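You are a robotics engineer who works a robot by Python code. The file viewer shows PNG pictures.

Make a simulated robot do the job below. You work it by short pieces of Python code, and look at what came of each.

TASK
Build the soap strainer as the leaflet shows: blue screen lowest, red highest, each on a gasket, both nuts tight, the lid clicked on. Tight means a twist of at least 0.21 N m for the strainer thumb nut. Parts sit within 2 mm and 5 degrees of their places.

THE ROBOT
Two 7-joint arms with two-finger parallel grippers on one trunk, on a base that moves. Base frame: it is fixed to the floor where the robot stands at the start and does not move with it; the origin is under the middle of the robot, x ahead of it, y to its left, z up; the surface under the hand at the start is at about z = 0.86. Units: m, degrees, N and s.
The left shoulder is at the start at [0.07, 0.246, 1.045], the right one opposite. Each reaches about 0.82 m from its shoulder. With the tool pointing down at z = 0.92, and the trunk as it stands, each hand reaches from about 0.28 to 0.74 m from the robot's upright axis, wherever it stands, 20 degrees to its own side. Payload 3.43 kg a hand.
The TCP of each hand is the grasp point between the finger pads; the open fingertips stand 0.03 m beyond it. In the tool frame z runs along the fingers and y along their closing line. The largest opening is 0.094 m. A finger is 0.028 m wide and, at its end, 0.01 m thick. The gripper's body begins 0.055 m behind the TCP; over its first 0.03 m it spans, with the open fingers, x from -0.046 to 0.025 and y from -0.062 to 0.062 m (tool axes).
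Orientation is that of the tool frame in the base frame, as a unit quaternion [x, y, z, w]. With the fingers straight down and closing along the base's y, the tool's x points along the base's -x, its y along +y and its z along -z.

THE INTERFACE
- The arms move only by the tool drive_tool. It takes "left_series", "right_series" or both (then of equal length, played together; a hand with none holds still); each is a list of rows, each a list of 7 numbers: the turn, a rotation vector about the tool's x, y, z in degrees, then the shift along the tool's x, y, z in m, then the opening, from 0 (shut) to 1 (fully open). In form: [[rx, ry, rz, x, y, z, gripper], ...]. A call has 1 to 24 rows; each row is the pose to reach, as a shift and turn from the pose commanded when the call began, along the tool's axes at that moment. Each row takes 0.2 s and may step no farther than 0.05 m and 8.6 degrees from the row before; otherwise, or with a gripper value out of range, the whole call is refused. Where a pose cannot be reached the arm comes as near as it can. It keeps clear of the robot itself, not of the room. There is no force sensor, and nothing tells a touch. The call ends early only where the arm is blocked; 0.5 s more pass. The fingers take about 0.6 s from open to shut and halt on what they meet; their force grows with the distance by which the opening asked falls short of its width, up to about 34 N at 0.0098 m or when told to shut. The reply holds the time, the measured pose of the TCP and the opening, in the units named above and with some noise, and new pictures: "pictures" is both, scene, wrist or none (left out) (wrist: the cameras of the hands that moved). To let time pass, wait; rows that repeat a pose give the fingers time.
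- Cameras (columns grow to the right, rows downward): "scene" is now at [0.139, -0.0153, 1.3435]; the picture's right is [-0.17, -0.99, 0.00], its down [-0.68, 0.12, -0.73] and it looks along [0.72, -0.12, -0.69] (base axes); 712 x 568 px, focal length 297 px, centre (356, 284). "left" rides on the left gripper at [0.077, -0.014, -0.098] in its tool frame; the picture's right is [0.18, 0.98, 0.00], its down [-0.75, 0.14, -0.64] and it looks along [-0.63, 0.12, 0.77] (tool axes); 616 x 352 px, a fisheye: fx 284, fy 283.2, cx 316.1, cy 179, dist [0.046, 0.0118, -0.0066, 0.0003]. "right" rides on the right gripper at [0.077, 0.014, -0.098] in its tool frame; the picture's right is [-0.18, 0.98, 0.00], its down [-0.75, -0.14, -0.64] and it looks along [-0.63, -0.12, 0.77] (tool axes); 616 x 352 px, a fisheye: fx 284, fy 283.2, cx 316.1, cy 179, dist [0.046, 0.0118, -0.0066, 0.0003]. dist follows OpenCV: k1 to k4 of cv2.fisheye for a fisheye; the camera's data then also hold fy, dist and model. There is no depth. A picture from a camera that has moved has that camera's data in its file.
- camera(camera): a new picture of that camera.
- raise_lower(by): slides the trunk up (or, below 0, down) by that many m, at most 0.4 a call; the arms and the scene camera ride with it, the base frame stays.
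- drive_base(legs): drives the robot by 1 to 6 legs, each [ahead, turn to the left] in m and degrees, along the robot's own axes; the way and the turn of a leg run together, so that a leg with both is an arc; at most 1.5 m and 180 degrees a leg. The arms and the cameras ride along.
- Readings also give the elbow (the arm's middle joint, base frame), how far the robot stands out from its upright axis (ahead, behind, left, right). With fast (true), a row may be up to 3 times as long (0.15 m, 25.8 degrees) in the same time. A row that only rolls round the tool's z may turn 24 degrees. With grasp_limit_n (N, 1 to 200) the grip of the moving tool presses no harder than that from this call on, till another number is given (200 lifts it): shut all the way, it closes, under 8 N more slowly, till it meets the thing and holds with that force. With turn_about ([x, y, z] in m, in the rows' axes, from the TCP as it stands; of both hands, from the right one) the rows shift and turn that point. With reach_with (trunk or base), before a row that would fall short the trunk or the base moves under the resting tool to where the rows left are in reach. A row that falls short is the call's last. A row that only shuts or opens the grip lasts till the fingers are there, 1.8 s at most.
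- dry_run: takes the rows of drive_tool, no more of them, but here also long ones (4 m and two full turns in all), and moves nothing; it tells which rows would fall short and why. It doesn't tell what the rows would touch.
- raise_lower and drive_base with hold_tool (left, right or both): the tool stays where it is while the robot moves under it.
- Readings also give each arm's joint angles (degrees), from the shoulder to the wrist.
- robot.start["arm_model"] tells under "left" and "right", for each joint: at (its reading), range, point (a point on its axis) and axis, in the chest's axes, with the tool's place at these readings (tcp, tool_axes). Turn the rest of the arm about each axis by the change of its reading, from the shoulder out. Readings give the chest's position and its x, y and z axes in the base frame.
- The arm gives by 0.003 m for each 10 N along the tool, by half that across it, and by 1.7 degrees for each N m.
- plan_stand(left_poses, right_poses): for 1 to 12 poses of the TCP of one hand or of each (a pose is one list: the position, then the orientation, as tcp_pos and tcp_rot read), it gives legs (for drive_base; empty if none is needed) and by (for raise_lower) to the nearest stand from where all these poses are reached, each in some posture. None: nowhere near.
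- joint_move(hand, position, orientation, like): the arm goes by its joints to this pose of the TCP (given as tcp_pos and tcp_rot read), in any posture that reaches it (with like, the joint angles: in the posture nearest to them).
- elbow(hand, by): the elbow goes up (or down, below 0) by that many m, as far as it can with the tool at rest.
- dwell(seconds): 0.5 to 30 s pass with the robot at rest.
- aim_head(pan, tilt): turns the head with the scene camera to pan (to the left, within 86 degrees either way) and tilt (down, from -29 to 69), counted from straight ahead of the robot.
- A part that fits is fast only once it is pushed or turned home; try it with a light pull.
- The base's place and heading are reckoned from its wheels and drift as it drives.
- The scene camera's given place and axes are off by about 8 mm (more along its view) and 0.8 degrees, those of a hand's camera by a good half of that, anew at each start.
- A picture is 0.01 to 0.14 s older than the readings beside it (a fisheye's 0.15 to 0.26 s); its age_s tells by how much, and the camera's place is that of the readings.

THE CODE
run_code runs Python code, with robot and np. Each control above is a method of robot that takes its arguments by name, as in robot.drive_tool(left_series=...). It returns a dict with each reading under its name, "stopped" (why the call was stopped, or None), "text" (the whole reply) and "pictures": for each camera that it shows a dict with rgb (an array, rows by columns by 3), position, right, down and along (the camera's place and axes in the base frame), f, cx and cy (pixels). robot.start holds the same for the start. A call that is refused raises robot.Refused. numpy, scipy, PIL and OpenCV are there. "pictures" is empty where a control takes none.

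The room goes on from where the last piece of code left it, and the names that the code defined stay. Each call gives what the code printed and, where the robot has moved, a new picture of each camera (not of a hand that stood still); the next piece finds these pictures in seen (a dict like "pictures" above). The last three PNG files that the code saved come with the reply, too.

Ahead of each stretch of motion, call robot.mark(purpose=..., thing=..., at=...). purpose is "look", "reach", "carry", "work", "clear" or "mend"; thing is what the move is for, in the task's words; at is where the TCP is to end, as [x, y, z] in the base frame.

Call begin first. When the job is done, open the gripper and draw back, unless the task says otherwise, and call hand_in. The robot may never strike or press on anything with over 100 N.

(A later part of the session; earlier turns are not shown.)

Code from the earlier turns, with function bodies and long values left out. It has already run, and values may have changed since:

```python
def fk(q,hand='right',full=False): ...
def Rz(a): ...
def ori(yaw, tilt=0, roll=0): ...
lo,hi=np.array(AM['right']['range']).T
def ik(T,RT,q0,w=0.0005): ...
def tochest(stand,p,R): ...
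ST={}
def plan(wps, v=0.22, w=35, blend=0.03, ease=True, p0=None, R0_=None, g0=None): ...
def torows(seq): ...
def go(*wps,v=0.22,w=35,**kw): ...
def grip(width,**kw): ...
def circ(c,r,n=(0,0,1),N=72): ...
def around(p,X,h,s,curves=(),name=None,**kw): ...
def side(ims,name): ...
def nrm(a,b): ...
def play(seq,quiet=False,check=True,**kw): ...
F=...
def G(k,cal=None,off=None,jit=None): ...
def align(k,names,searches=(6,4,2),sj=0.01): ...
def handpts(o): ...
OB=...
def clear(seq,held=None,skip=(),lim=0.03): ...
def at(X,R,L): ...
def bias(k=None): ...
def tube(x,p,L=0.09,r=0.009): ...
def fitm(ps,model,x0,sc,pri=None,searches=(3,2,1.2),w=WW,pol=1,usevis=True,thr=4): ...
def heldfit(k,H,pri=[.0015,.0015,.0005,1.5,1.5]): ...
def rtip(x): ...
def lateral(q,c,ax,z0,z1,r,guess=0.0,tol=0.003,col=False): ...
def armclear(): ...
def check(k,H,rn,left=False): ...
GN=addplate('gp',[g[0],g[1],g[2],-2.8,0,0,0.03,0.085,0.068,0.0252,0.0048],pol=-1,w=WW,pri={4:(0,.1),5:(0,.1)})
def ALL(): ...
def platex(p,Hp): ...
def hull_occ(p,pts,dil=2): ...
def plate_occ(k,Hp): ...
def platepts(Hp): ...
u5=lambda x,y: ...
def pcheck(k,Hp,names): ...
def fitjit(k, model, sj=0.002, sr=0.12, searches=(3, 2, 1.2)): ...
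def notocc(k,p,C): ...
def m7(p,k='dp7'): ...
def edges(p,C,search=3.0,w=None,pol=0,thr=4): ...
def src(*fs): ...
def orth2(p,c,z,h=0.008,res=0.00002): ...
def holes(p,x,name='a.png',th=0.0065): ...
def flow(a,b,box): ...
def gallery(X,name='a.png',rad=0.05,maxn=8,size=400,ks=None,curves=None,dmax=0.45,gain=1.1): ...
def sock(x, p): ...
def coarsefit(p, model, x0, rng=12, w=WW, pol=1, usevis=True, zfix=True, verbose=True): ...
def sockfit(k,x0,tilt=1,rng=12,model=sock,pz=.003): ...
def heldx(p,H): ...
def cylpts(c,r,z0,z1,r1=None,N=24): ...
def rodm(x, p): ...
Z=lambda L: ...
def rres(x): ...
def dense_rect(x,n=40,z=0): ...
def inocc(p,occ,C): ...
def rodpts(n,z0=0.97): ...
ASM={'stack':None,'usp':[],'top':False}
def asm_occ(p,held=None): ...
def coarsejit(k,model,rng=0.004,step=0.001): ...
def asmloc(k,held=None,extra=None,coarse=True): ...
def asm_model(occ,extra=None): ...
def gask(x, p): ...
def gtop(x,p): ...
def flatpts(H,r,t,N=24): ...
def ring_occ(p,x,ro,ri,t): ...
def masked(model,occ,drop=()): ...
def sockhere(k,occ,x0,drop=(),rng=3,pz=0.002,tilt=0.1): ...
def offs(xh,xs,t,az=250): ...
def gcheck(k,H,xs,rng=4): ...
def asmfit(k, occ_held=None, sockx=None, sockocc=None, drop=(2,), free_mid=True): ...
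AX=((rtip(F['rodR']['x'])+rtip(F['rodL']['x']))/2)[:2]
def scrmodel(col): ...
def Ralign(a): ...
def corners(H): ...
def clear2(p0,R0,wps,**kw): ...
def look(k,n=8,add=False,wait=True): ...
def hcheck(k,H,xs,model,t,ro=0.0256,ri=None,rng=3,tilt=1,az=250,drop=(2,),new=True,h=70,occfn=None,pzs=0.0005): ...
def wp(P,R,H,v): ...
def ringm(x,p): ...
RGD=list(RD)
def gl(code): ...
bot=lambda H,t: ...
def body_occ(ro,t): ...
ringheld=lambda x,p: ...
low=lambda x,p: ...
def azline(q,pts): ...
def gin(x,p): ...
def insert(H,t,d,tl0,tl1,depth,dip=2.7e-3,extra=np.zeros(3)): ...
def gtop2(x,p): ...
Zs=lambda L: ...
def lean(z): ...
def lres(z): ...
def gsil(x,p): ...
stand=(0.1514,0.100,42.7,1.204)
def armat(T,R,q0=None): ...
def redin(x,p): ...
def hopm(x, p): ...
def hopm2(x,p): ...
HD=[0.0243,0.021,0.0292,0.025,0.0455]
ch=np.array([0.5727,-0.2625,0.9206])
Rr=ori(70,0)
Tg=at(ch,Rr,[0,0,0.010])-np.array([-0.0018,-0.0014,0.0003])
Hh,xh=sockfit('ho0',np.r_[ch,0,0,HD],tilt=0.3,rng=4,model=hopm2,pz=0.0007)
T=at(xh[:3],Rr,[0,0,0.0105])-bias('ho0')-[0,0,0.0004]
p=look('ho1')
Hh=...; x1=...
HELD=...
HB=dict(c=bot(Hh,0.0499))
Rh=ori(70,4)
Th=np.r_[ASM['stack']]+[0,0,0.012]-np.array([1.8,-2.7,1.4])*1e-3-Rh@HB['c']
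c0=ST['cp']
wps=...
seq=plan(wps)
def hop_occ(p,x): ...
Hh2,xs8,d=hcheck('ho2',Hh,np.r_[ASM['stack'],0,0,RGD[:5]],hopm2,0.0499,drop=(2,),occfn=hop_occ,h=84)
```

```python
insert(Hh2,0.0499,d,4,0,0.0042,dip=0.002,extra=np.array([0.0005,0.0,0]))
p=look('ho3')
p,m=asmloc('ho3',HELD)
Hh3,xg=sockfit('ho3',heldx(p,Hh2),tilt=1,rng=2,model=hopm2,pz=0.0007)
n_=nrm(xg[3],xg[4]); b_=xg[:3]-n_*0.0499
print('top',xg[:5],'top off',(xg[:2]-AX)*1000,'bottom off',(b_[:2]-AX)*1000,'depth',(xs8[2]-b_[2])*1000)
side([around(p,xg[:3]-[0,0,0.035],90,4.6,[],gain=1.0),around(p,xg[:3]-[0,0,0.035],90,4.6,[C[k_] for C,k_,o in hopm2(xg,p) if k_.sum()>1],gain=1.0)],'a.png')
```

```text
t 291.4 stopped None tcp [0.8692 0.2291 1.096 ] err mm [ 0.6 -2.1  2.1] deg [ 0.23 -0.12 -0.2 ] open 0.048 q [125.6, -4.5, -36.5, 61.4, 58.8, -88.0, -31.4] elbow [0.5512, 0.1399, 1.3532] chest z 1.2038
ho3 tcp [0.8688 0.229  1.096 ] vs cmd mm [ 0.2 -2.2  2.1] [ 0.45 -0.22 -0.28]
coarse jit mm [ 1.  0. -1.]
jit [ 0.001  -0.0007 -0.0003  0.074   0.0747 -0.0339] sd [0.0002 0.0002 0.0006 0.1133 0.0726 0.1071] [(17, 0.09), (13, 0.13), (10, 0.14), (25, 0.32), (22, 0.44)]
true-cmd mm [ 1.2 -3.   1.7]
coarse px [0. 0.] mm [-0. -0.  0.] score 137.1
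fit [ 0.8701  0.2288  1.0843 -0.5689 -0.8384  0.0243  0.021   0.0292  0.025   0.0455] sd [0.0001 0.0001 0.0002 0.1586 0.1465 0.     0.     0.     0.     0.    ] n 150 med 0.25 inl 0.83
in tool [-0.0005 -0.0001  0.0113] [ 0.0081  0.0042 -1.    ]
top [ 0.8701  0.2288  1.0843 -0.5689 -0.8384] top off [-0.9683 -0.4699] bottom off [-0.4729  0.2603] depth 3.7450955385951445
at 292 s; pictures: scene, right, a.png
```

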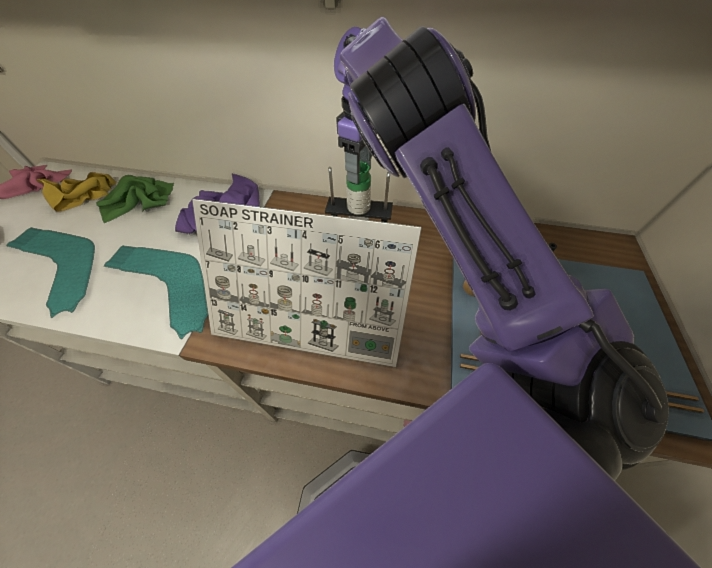

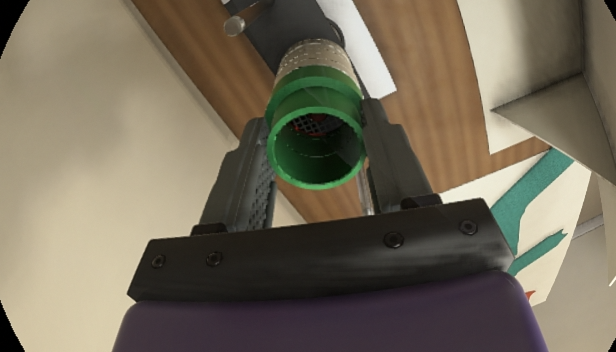

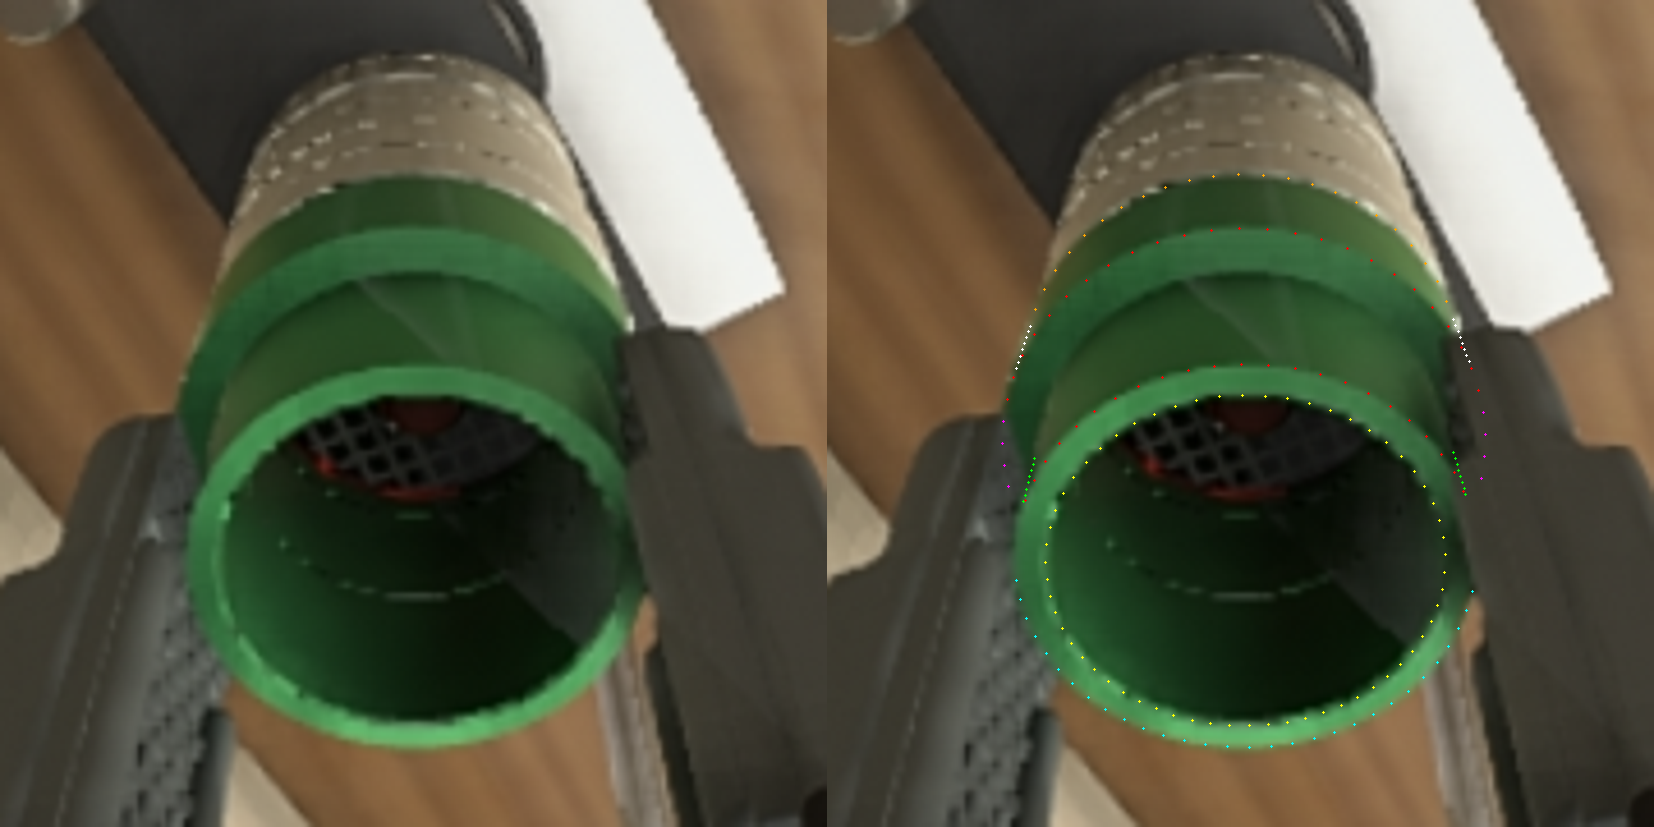

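```python
robot.mark(purpose='clear',thing='green hopper',at=list(ST['p']))
grip(0.060)
p=look('ho4')
p,m=asmloc('ho4',HELD)
_,xg=sockfit('ho4',xg,tilt=1,rng=2,model=hopm2,pz=0.0007)
n_=nrm(xg[3],xg[4]); b_=xg[:3]-n_*0.0499
print('top',xg[:5],'top off',(xg[:2]-AX)*1000,'bottom off',(b_[:2]-AX)*1000,'depth',(xs8[2]-b_[2])*1000)
side([around(p,xg[:3]-[0,0,0.035],90,4.6,[C[k_] for C,k_,o in hopm2(xg,p) if k_.sum()>1],gain=1.0)],'a.png')
HOP=xg.copy(); HELD=None
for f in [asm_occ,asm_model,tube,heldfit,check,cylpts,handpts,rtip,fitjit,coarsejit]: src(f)
import inspect
print(F['sp2'],F['sp2b'],F['sp3'],F['sp3b'])
```

```text
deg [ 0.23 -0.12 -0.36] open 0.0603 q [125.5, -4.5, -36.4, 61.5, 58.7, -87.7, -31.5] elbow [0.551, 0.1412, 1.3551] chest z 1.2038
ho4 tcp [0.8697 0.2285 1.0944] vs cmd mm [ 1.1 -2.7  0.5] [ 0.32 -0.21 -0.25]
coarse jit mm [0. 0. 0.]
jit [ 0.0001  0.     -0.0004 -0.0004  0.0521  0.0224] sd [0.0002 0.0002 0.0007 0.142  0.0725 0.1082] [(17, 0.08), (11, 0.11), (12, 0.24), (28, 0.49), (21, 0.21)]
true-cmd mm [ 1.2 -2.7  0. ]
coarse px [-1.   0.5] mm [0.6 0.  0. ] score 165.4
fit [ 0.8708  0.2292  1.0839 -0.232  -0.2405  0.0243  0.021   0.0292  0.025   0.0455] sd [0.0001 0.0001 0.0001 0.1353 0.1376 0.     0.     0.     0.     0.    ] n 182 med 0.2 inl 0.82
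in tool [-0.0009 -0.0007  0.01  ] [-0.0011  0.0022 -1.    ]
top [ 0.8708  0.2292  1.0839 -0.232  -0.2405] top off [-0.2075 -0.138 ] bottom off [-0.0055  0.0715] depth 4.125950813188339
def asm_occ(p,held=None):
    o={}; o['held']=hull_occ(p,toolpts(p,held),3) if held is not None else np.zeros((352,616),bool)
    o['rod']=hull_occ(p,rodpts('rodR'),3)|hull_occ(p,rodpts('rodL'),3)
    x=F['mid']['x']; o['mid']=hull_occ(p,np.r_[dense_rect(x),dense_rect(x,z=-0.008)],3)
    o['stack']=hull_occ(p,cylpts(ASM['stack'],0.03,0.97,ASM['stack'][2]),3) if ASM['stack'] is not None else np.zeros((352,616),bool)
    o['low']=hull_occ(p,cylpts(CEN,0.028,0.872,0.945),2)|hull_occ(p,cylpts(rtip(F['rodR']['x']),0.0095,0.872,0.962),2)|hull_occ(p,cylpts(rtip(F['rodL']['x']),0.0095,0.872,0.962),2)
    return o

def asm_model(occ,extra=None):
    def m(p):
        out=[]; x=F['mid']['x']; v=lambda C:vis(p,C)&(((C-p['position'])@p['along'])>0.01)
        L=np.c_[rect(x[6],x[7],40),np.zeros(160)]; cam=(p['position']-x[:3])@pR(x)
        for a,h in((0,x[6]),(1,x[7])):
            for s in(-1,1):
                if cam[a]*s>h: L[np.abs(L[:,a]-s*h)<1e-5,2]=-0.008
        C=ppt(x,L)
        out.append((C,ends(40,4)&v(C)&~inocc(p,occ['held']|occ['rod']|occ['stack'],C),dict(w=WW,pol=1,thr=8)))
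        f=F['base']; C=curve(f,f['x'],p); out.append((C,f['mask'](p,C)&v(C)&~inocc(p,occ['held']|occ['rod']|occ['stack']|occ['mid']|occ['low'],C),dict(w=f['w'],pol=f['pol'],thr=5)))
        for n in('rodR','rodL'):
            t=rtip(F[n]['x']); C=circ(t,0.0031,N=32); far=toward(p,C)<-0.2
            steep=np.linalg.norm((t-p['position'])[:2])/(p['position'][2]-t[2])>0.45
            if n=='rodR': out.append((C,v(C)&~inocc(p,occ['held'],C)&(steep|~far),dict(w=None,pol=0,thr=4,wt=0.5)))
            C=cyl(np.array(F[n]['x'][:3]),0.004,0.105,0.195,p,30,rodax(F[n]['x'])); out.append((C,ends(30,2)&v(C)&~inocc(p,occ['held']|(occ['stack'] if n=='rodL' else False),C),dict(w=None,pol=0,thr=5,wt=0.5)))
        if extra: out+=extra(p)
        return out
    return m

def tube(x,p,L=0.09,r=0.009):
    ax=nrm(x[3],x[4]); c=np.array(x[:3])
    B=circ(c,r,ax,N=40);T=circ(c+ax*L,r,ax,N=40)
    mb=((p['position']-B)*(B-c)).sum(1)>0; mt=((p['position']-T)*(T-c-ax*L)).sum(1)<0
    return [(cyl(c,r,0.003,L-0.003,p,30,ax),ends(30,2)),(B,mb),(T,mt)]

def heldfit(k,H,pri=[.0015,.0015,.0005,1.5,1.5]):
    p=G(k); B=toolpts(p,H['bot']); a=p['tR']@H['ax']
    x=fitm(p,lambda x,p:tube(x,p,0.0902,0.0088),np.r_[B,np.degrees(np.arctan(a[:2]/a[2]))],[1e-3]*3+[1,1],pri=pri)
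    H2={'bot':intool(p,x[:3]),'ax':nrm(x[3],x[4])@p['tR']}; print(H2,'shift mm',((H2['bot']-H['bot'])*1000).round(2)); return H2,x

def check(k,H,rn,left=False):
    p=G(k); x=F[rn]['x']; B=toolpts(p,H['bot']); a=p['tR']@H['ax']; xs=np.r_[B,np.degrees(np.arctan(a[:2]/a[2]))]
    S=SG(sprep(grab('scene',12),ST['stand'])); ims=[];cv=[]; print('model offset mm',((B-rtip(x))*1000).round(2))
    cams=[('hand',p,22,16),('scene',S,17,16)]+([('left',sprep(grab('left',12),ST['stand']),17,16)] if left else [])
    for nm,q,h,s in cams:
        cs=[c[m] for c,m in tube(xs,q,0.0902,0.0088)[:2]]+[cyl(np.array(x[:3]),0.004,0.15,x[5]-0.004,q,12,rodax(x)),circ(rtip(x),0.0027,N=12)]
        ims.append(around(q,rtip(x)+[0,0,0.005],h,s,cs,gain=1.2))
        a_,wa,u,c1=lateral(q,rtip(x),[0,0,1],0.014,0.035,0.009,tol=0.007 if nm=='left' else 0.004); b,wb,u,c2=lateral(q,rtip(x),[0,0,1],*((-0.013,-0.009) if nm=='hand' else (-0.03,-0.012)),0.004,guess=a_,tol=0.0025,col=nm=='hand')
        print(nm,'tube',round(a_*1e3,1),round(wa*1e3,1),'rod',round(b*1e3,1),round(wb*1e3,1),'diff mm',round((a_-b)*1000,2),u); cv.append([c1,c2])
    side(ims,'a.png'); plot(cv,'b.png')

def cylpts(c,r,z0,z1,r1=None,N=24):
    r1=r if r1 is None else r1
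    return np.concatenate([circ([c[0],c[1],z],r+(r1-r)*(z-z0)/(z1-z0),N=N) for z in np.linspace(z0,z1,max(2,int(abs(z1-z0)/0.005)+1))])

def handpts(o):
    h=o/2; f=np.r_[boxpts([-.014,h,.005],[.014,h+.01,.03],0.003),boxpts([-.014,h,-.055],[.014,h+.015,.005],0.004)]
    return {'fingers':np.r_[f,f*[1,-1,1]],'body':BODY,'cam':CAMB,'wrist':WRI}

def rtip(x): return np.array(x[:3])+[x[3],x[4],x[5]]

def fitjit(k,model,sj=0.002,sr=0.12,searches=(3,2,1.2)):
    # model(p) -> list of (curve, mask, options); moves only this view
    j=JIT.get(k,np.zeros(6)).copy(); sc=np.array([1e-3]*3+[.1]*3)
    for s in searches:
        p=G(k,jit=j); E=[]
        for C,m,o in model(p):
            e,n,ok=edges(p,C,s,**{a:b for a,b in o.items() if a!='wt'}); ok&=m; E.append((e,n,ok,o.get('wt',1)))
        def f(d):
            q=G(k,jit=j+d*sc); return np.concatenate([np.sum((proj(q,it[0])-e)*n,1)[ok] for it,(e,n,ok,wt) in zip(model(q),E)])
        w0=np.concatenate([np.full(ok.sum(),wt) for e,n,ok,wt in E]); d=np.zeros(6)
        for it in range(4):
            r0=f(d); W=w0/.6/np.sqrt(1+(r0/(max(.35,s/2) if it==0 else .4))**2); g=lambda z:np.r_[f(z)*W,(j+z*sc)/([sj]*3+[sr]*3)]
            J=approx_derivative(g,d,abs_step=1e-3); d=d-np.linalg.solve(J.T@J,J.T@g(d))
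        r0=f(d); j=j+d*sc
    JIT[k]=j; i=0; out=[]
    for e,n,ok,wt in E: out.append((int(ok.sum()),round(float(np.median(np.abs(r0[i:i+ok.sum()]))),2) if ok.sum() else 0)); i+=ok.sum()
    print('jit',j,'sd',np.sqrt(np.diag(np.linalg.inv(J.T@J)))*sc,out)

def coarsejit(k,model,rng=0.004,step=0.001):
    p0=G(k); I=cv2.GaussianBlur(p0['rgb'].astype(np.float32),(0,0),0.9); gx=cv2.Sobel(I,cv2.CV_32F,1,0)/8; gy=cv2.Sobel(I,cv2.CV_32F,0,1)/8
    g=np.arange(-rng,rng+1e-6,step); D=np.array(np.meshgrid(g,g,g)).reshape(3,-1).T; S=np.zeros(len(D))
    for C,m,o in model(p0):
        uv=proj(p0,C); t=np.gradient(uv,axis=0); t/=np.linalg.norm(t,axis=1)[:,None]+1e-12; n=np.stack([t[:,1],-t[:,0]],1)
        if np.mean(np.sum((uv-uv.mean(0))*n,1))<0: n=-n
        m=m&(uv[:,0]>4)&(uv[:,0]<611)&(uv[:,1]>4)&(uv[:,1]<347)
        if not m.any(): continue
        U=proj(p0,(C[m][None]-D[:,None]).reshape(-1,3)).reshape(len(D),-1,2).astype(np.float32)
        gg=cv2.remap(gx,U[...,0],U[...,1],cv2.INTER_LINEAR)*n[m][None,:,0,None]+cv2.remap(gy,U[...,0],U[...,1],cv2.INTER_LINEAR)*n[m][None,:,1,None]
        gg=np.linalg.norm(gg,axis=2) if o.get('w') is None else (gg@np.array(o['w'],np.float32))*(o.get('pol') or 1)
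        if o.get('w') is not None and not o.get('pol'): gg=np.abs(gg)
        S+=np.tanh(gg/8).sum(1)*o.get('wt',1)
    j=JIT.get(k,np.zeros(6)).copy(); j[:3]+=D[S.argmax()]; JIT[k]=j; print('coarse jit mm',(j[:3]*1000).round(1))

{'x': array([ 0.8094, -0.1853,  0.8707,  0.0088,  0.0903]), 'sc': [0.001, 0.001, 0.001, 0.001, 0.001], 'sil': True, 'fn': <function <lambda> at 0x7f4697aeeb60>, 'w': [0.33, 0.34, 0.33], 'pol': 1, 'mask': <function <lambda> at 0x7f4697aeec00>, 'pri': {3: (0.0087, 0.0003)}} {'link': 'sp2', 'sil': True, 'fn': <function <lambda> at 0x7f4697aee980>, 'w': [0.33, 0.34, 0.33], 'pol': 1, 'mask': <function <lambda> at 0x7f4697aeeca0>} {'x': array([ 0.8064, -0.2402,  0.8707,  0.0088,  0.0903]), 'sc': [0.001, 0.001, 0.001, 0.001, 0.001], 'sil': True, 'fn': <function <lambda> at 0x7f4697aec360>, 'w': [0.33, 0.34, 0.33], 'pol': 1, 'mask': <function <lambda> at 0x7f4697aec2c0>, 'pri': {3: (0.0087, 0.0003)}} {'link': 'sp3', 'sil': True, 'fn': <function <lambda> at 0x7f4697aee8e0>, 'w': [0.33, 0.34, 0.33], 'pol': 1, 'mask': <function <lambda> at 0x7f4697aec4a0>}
at 293 s; pictures: scene, right, a.png
```

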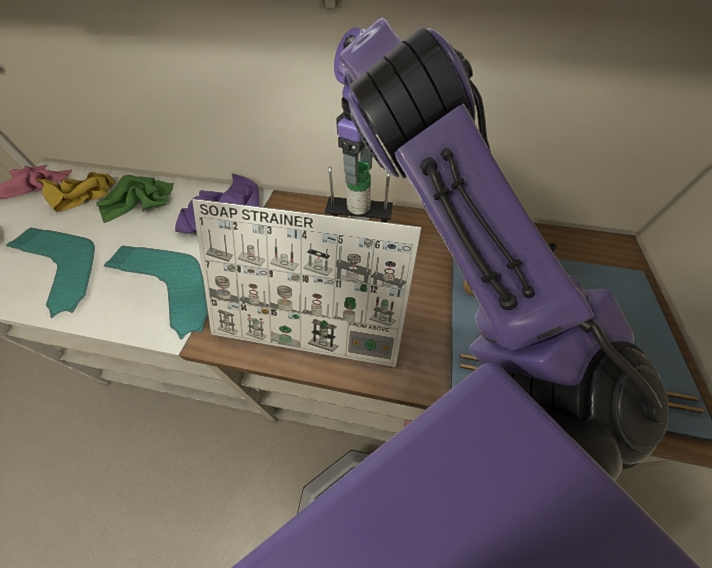

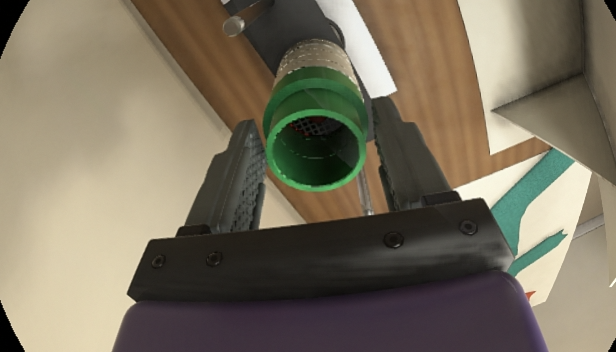

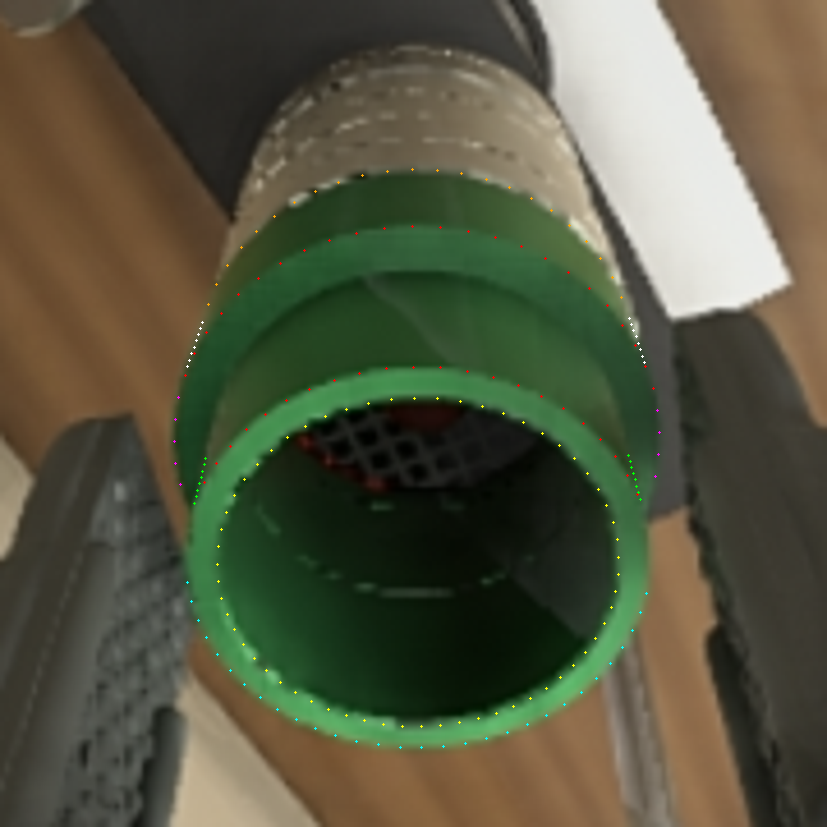

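```python
def sd_cyl(X,c,r,z0,z1):
    dr=np.linalg.norm(X[:,:2]-np.array(c[:2]),axis=1)-r; dz=np.maximum(z0-X[:,2],X[:,2]-z1)
    return np.where((dr>0)&(dz>0),np.hypot(dr,dz),np.maximum(dr,dz))
ST['sz']=1.059
OB['neck']=lambda X:sd_cyl(X,AX,0.0245,1.05,1.0842)
ASM['stack']=np.r_[HOP[:2],1.0839]
tR_=rtip(F['rodR']['x']); tL_=rtip(F['rodL']['x'])
def tubepts(H): 
    return np.concatenate([circ(H['bot']+H['ax']*s,0.009,H['ax'],N=16) for s in np.linspace(0,0.09,16)])
def Hspacer(R,hg=0.0765):
    a=np.array([0,0,1.])@R; return dict(bot=np.array([0,0,0.024])-a*hg,ax=a)
for rn,t in(('L',tL_),('R',tR_)):
  for yw in (0,20,35,50):
    R_=ori(yw,36); H=Hspacer(R_)
    T1=at(t+[0,0,0.011],R_,H['bot']); T2=at(np.r_[t[:2],0.9705],R_,H['bot'])
    print(rn,yw,T1,T2); q=armat(T1,R_); armat(T2,R_,q)
    sv=ST['o']; ST['o']=0.03
    clear2(T1,R_,[(T2,R_)],held=tubepts(H),skip=('mat','rodR','rodL','mid','lsp','rsp')); ST['o']=sv
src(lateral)
```

```text
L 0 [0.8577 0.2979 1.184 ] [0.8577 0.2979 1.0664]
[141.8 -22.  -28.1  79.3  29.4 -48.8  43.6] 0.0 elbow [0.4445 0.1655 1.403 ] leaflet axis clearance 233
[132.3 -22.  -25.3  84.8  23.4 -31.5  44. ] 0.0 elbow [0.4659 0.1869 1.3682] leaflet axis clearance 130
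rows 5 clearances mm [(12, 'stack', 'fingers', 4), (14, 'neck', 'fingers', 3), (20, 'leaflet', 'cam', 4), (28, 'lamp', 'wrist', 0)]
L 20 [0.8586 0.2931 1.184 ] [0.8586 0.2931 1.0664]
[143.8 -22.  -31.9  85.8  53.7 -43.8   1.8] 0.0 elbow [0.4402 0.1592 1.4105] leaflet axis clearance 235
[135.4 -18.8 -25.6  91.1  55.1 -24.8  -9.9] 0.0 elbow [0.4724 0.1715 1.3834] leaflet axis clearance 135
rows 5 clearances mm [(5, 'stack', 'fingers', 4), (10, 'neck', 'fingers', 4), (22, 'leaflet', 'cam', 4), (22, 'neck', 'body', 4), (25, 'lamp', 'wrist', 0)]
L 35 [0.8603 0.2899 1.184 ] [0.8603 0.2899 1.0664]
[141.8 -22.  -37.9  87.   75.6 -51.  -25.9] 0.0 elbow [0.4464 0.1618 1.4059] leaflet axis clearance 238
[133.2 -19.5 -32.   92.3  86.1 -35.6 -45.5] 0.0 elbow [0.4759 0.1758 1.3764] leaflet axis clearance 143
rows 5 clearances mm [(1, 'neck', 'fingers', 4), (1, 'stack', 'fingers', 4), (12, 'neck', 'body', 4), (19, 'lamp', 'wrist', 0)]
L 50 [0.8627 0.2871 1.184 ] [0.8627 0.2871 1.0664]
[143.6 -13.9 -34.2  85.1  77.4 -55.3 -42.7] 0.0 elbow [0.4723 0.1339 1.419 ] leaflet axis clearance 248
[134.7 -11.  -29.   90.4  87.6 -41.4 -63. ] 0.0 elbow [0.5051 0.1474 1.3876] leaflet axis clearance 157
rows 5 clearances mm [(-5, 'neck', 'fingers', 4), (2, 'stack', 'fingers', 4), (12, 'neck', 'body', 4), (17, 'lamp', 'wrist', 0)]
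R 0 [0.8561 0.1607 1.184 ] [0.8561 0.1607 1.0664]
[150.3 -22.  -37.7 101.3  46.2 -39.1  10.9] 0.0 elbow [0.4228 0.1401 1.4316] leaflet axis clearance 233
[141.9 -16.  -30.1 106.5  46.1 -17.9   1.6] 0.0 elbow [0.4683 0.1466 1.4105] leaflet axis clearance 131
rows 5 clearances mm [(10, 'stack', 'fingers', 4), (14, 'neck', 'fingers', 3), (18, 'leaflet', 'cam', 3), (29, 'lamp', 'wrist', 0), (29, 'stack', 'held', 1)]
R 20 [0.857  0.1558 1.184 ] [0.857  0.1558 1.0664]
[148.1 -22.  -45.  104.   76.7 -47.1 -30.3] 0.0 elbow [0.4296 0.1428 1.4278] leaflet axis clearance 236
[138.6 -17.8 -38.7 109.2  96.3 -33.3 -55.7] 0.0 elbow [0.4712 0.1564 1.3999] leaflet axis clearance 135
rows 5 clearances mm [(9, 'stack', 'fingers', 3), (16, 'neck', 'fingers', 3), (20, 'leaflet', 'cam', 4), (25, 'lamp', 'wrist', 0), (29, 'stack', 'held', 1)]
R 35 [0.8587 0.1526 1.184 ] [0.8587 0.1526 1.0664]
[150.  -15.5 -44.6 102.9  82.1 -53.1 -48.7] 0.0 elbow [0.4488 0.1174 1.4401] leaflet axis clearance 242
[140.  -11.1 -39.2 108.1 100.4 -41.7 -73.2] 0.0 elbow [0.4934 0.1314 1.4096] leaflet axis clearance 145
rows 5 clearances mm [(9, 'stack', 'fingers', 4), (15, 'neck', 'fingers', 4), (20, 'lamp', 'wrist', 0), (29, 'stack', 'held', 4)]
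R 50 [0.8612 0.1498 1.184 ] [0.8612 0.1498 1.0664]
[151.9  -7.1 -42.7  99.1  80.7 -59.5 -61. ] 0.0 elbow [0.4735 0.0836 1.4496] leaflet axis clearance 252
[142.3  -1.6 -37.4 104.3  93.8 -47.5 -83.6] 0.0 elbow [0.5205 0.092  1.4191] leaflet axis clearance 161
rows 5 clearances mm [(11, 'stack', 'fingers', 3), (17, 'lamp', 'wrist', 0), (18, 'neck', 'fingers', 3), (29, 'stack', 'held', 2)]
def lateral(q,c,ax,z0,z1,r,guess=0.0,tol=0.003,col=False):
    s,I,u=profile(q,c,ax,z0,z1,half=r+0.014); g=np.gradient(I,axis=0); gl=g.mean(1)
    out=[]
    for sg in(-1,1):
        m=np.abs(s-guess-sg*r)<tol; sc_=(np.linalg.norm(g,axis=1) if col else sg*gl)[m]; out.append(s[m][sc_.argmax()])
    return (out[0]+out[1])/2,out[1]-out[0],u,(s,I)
at 293 s; pictures: none, as the robot has not moved
```

```python
Rs_=ori(20,36); Hn=Hspacer(Rs_)
c2=np.array(F['sp2']['x'][:3])
Tg=at(c2,Rs_,Hn['bot'])-np.array([-0.0015,-0.0015,0.0005]); Tp=Tg-Rs_[:,2]*0.036
c0=ST['cp']
wps=[(c0+[0,0,0.042],None,None,0.12),((0.80,0.07,1.13),ori(50,12),0.045),(Tp-Rs_[:,2]*0.035+[0,0.01,0.015],Rs_,0.036),(Tp,Rs_,0.036,0.12)]
seq=plan(wps); clear(seq,skip=('mat',)); print(Tg,Tp)
robot.mark(purpose='reach',thing='upper spacer',at=list(Tg))
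play(seq); armclear()
p=look('s2a',add=True)
align('s2a',GN+['sp2','sp2b','sp3','sp3b','lid'],searches=(5,3,2),sj=0.003)
print(bias('s2a'))
p=G('s2a')
xt=fitm(p,lambda x,p:tube(x,p,0.0902,0.0088),np.r_[c2,0,0],[1e-3]*3+[1,1],pri=[.0015,.0015,.0005,.3,.3])
side([around(p,c2+[0,0,0.05],100,4,[c[m] for c,m in tube(xt,p,0.0902,0.0088)],gain=1.4)],'a.png')
```

```text
rows 16 clearances mm [(3, 'neck', 'fingers', 1), (10, 'stack', 'fingers', 0), (17, 'sp3', 'fingers', 15), (21, 'sp2', 'fingers', 15), (26, 'lamp', 'wrist', 3)]
[ 0.7977 -0.1887  0.9661] [ 0.7778 -0.1959  0.9952]
t 296.8 stopped None tcp [ 0.7769 -0.1991  0.9952] err mm [-0.9 -3.2 -0. ] deg [ 0.12 -0.04 -0.23] open 0.0358 q [151.9, 26.8, -72.8, 119.8, 108.1, -52.0, -116.1] elbow [0.5699, -0.0648, 1.419] chest z 1.2049
forearm axis to leaflet mm 291 to lamp 205 q6 -52.0
s2a tcp [ 0.7766 -0.1982  0.9955] vs cmd mm [-1.2 -2.3  0.2] [ 0.15 -0.03 -0.07]
align s2a [-0.5 -0.9 -0.8] [('sp2', 44, 0.1), ('sp2b', 17, 0.1), ('sp3', 44, 0.1), ('sp3b', 17, 0.1), ('lid', 12, 0.3)]
[-0.0017 -0.0032 -0.0005]
fit [ 0.8094 -0.1854  0.8707 -0.0191  0.0837] sd [0.0003 0.0001 0.0002 0.2512 0.1191] n 97 med 0.1 inl 1.0
at 297 s; pictures: scene, right, a.png
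```

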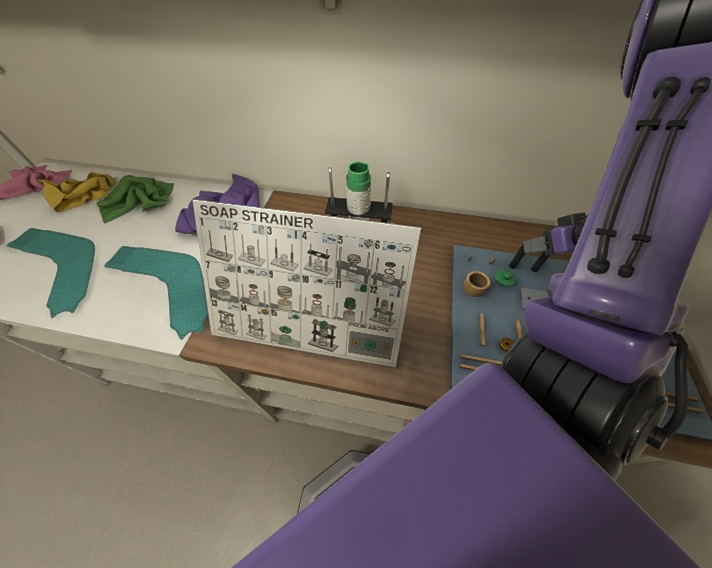

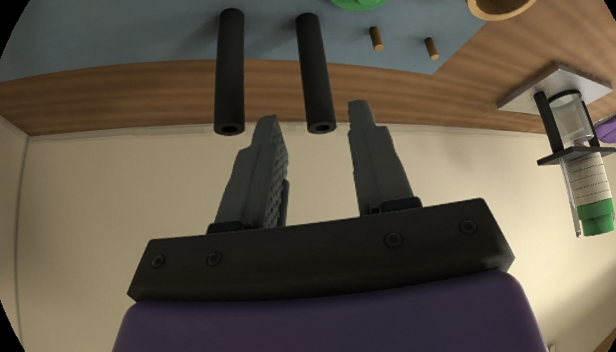

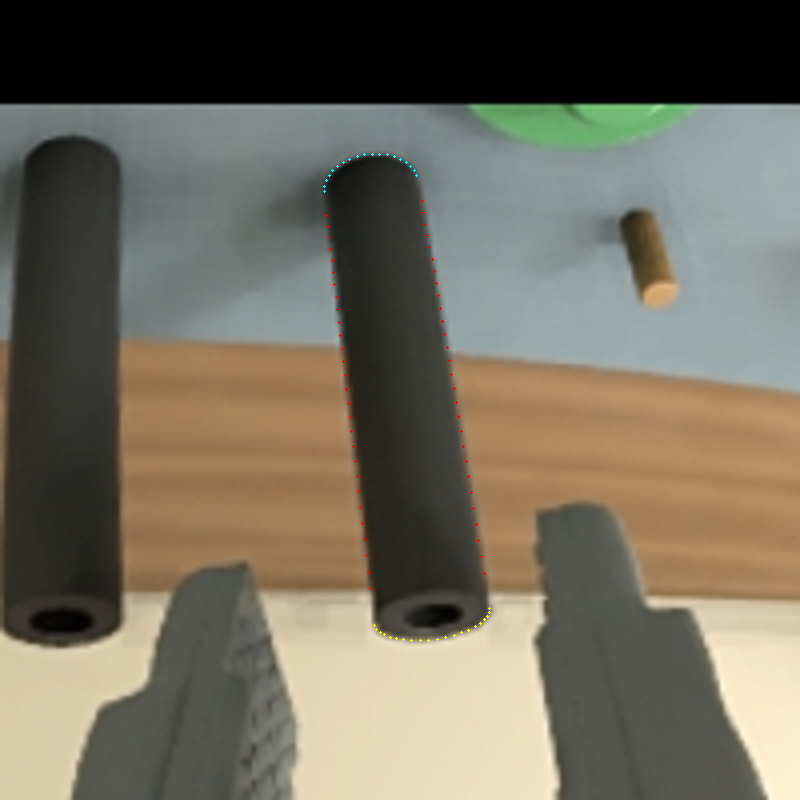

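```python
Tg=at(xt[:3],Rs_,Hn['bot'])-bias('s2a')+[0,-0.0003,0]
go((Tg,Rs_,0.030,0.07))
grip(0.0,grasp_limit_n=10)
p=look('s2b',add=True)
F['sp2']['t1']='s2b'; F['sp2b']['t1']='s2b'
align('s2b',GN+['sp3','sp3b','lid'],searches=(3,2),sj=0.002); print(bias('s2b'))
H2_,xt2=heldfit('s2b',Hn)
p=G('s2b'); print(xt2)
side([around(p,c2+[0,0,0.05],110,3.6,[c[m] for c,m in tube(xt2,p,0.0902,0.0088)],gain=1.4)],'a.png')
```

```text
t 298.8 stopped None tcp [ 0.7964 -0.1897  0.9683] err mm [-1.5 -2.3  1.1] deg [ 0.12 -0.04 -0.23] open 0.0296 q [148.4, 30.9, -67.5, 115.8, 111.6, -49.3, -118.7] elbow [0.5875, -0.069, 1.4015] chest z 1.2049
t 300.4 stopped None tcp [ 0.796  -0.1894  0.9683] err mm [-1.9 -2.   1.1] deg [ 0.12 -0.04 -0.23] open 0.0163 q [148.4, 30.8, -67.5, 115.9, 111.7, -49.1, -118.7] elbow [0.5875, -0.069, 1.4015] chest z 1.2049
s2b tcp [ 0.7964 -0.1892  0.9682] vs cmd mm [-1.5 -1.8  1. ] [ 0.24  0.04 -0.16]
align s2b [ 0.7 -0.7 -0.9] [('sp3', 44, 0.1), ('sp3b', 18, 0.1), ('lid', 14, 0.2)]
[-0.0008 -0.0025  0.0001]
fit [ 0.8097 -0.1851  0.8706 -1.2504 -0.5395] sd [0.0003 0.0001 0.0003 0.6907 0.2407] n 65 med 0.09 inl 1.0
{'bot': array([ 0.046 , -0.0001,  0.0861]), 'ax': array([-0.5687,  0.0019, -0.8226])} shift mm [ 0.99 -0.1   0.17]
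[ 0.8097 -0.1851  0.8706 -1.2504 -0.5395]
at 301 s; pictures: scene, right, a.png
```

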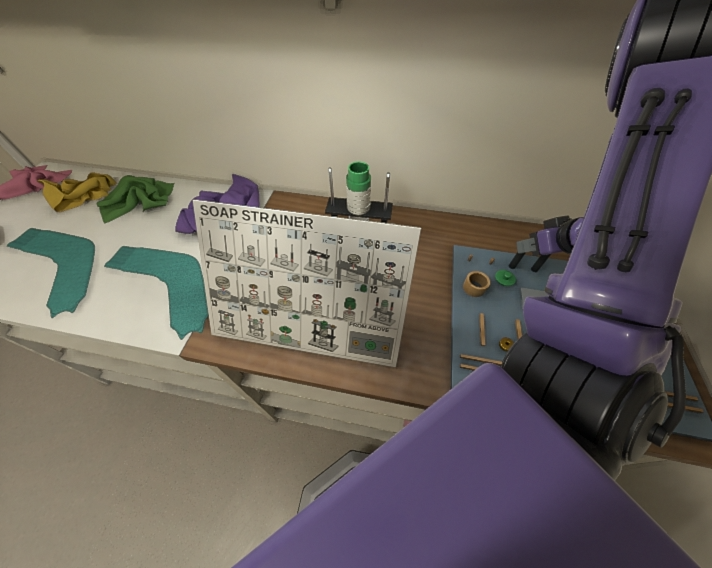

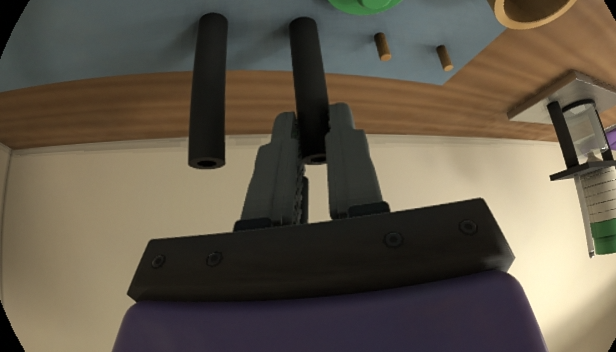

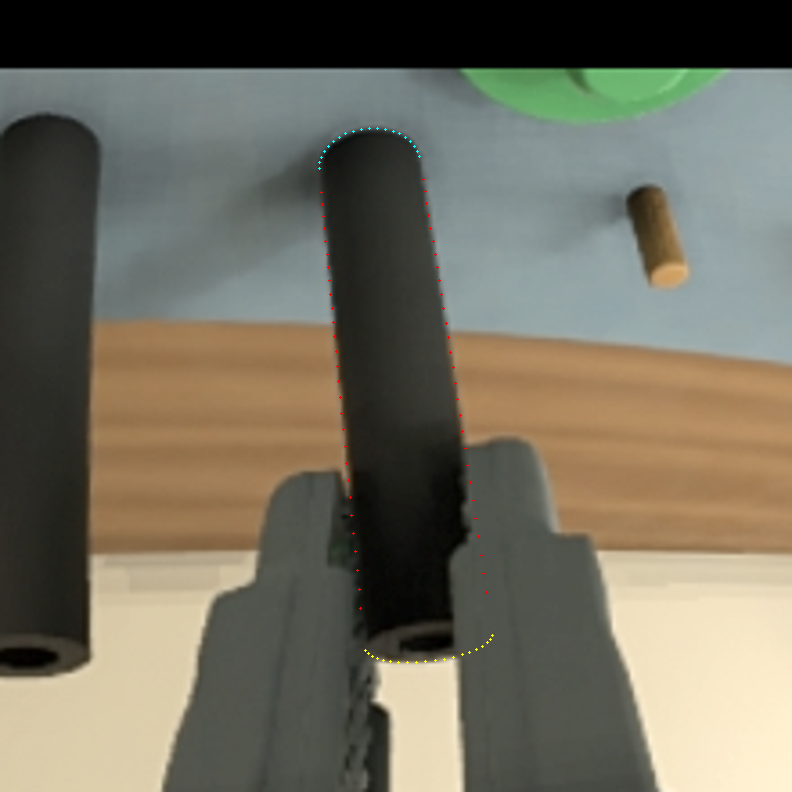

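```python
H2_,xt2=heldfit('s2b',Hn,pri=[.0015,.0015,.0005,.5,.5])
OB.pop('sp2',None); HELD=tubepts(H2_)
RL=ori(8,36)
Th=at(tL_+[0,0,0.011],RL,H2_['bot'])-np.array([1.4,-2.5,1.5])*1e-3
c0=ST['cp']
wps=[(c0+[0,0,0.065],None,None,0.10),((0.795,-0.03,1.15),ori(16,36),None),((0.805,0.20,1.19),RL,None),((0.825,0.292,1.192),RL,None,0.16),(Th+[0,0,0.006],RL,None,0.1),(Th,RL,None,0.05)]
seq=plan(wps); clear(seq,held=HELD,skip=('mat',)); print(Th)
print(robot.dry_run(right_series=torows(seq[:24]))['text'])
```

```text
fit [ 0.8098 -0.1851  0.8704 -0.3137 -0.3138] sd [0.0003 0.0001 0.0002 0.4238 0.1911] n 65 med 0.1 inl 1.0
{'bot': array([ 0.046 , -0.0001,  0.0863]), 'ax': array([-0.5824,  0.0001, -0.8129])} shift mm [ 1.05 -0.1   0.45]
rows 20 clearances mm [(14, 'rodL', 'held', 19), (15, 'neck', 'held', 14), (20, 'lid', 'held', 0), (22, 'sp3', 'fingers', 0), (23, 'lamp', 'wrist', 18)]
[0.857  0.2987 1.1835]
right hand would fall short: row 10, 12, 13 (row 10: the arm would meet the robot's body; short by 0.011 m and 0.0 degrees; another posture of the arm reaches the last pose; with reach_with the robot looks for a place from which the rows are in reach)
at 301 s; pictures: scene
```

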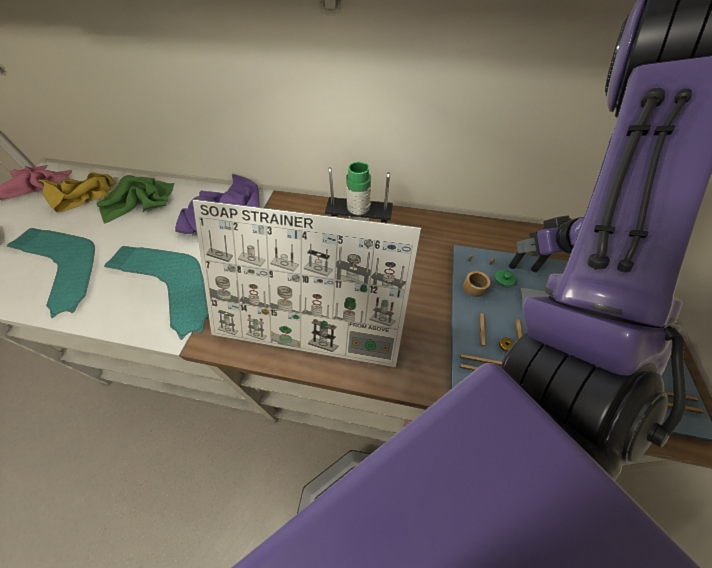

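```python
def trypath(wps,held=None,skip=('mat',)):
    seq=plan(wps); clear(seq,held=held,skip=skip)
    s=seq if len(seq)<=24 else [seq[i] for i in np.linspace(0,len(seq)-1,24).round().astype(int)]
    print(robot.dry_run(right_series=torows(s))['text'][:260]); return seq
for yw in (8,15,22):
  RL=ori(yw,36)
  Th=at(tL_+[0,0,0.011],RL,H2_['bot'])-np.array([1.4,-2.5,1.5])*1e-3
  Te=Th-[0,0,0.117]
  for ym,tl in((40,30),(50,36),(30,24)):
    print('--',yw,ym,tl)
    wps=[(c0+[0,0,0.065],None,None,0.10),((0.82,-0.03,1.15),ori(ym,tl),None),((0.81,0.19,1.185),ori(ym,tl),None),((0.825,0.292,1.19),RL,None,0.16),(Th+[0,0,0.006],RL,None,0.1),(Th,RL,None,0.05),(Te,RL)]
    trypath(wps,HELD,skip=('mat','rodL','mid','lsp'))
```

```text
-- 8 40 30
rows 25 clearances mm [(15, 'neck', 'held', 16), (19, 'stack', 'fingers', 24), (20, 'leaflet', 'cam', 23), (20, 'lid', 'held', 0), (22, 'sp3', 'fingers', 0), (23, 'lamp', 'wrist', 13), (23, 'neck', 'fingers', 24)]
right hand would fall short: row 14 (row 14: the arm would meet the robot's body; short by 0.009 m and 1.0 degrees; another posture of the arm reaches the last pose; with reach_with the robot looks for a place from which the rows are in reach)
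-- 8 50 36
rows 26 clearances mm [(13, 'neck', 'held', 16), (19, 'stack', 'fingers', 25), (20, 'leaflet', 'cam', 24), (20, 'lid', 'held', 0), (22, 'sp3', 'fingers', 0), (23, 'neck', 'fingers', 25), (27, 'lamp', 'wrist', 20)]
right hand would fall short: row 14, 17 (row 14: the arm would meet the robot's body; short by 0.022 m and 5.0 degrees; another posture of the arm reaches the last pose; with reach_with the robot looks for a place from which the rows are in reach)
-- 8 30 24
rows 23 clearances mm [(12, 'lamp', 'wrist', 12), (19, 'neck', 'held', 15), (19, 'stack', 'fingers', 22), (20, 'leaflet', 'cam', 21), (20, 'lid', 'held', 0), (22, 'sp3', 'fingers', 0), (23, 'neck', 'fingers', 22)]
right hand would fall short: row 15 (row 15: the arm would meet the robot's body; short by 0.021 m and 4.0 degrees; another posture of the arm reaches the last pose; with reach_with the robot looks for a place from which the rows are in reach)
-- 15 40 30
rows 24 clearances mm [(16, 'neck', 'held', 15), (17, 'stack', 'fingers', 23), (20, 'leaflet', 'cam', 23), (20, 'lid', 'held', 0), (21, 'neck', 'fingers', 23), (22, 'sp3', 'fingers', 0), (23, 'lamp', 'wrist', 13), (26, 'neck', 'body', 23)]
right hand would fall short: row 15 (row 15: the arm would meet the robot's body; short by 0.011 m and 2.0 degrees; another posture of the arm reaches the last pose; with reach_with the robot looks for a place from which the rows are in reach)
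-- 15 50 36
rows 25 clearances mm [(13, 'neck', 'held', 15), (17, 'stack', 'fingers', 24), (20, 'leaflet', 'cam', 24), (20, 'lid', 'held', 0), (21, 'neck', 'fingers', 24), (22, 'sp3', 'fingers', 0), (26, 'lamp', 'wrist', 19), (26, 'neck', 'body', 24)]
right hand would fall short: row 15 (row 15: the arm would meet the robot's body; short by 0.02 m and 7.0 degrees; another posture of the arm reaches the last pose; with reach_with the robot looks for a place from which the rows are in reach)
-- 15 30 24
rows 23 clearances mm [(12, 'lamp', 'wrist', 13), (17, 'stack', 'fingers', 22), (19, 'neck', 'held', 15), (20, 'leaflet', 'cam', 22), (20, 'lid', 'held', 0), (21, 'neck', 'fingers', 22), (22, 'sp3', 'fingers', 0), (26, 'neck', 'body', 22)]
right hand would fall short: row 15 (row 15: the arm would meet the robot's body; short by 0.011 m and 2.0 degrees; another posture of the arm reaches the last pose; with reach_with the robot looks for a place from which the rows are in reach)
-- 22 40 30
rows 23 clearances mm [(14, 'stack', 'fingers', 22), (16, 'neck', 'held', 15), (19, 'neck', 'fingers', 22), (20, 'lid', 'held', 0), (21, 'neck', 'body', 22), (22, 'lamp', 'wrist', 13), (22, 'leaflet', 'cam', 22), (22, 'sp3', 'fingers', 0)]
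right hand would fall short: row 15 (row 15: the arm would meet the robot's body; short by 0.02 m and 3.0 degrees; another posture of the arm reaches the last pose; with reach_with the robot looks for a place from which the rows are in reach)
-- 22 50 36
rows 24 clearances mm [(13, 'neck', 'held', 15), (14, 'stack', 'fingers', 23), (19, 'neck', 'fingers', 23), (20, 'lid', 'held', 0), (21, 'neck', 'body', 23), (22, 'leaflet', 'cam', 23), (22, 'sp3', 'fingers', 0), (23, 'lamp', 'wrist', 18)]
right hand would fall short: row 15 (row 15: the arm would meet the robot's body; short by 0.008 m and 1.0 degrees; another posture of the arm reaches the last pose; with reach_with the robot looks for a place from which the rows are in reach)
-- 22 30 24
rows 23 clearances mm [(12, 'lamp', 'wrist', 13), (14, 'stack', 'fingers', 22), (19, 'neck', 'fingers', 22), (19, 'neck', 'held', 15), (20, 'lid', 'held', 0), (21, 'neck', 'body', 22), (22, 'leaflet', 'cam', 22), (22, 'sp3', 'fingers', 0)]
every row is in reach
at 301 s; pictures: scene
```

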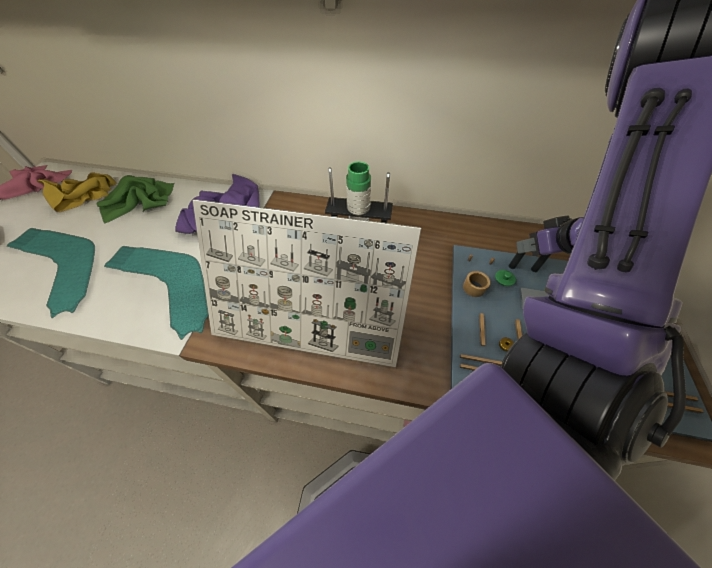

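```python
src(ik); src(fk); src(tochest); print(lo,hi,stand)
def armpts(q): return np.array(fk(q,full=True)[2])@Rz(stand[2]).T+[stand[0],stand[1],stand[3]]
def swivel(q):
    P=armpts(q); s,el,w_=P[1],P[3],P[5]; a=(w_-s)/np.linalg.norm(w_-s); u=np.array([0,0,1.])-a*a[2]; u/=np.linalg.norm(u); v=np.cross(a,u)
    return np.degrees(np.arctan2((el-s)@v,(el-s)@u))   # + = elbow to the right
print(swivel(np.array(ST['r']['right_joint angles'])), armpts(np.array(ST['r']['right_joint angles'])))
```

```text
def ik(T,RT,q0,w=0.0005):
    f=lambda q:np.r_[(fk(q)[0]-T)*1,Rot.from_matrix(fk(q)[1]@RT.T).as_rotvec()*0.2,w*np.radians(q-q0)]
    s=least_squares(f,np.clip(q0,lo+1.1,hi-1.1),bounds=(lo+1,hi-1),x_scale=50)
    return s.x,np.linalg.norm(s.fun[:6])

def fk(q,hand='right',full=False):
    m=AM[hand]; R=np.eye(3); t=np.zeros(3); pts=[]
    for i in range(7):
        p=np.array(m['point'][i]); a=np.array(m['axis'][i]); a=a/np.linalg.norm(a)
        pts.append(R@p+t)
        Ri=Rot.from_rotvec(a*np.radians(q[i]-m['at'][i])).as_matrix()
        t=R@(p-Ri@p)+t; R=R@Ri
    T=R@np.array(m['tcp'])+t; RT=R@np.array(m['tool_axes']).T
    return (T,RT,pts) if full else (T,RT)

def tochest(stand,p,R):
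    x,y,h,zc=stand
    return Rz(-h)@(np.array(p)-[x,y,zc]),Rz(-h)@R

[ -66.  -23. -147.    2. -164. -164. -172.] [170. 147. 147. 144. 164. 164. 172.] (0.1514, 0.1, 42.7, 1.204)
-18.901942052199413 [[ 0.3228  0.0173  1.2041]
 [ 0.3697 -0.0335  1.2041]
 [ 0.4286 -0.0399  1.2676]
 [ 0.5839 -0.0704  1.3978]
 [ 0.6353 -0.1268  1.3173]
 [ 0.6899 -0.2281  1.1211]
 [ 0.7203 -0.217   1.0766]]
at 301 s; pictures: none, as the robot has not moved
```

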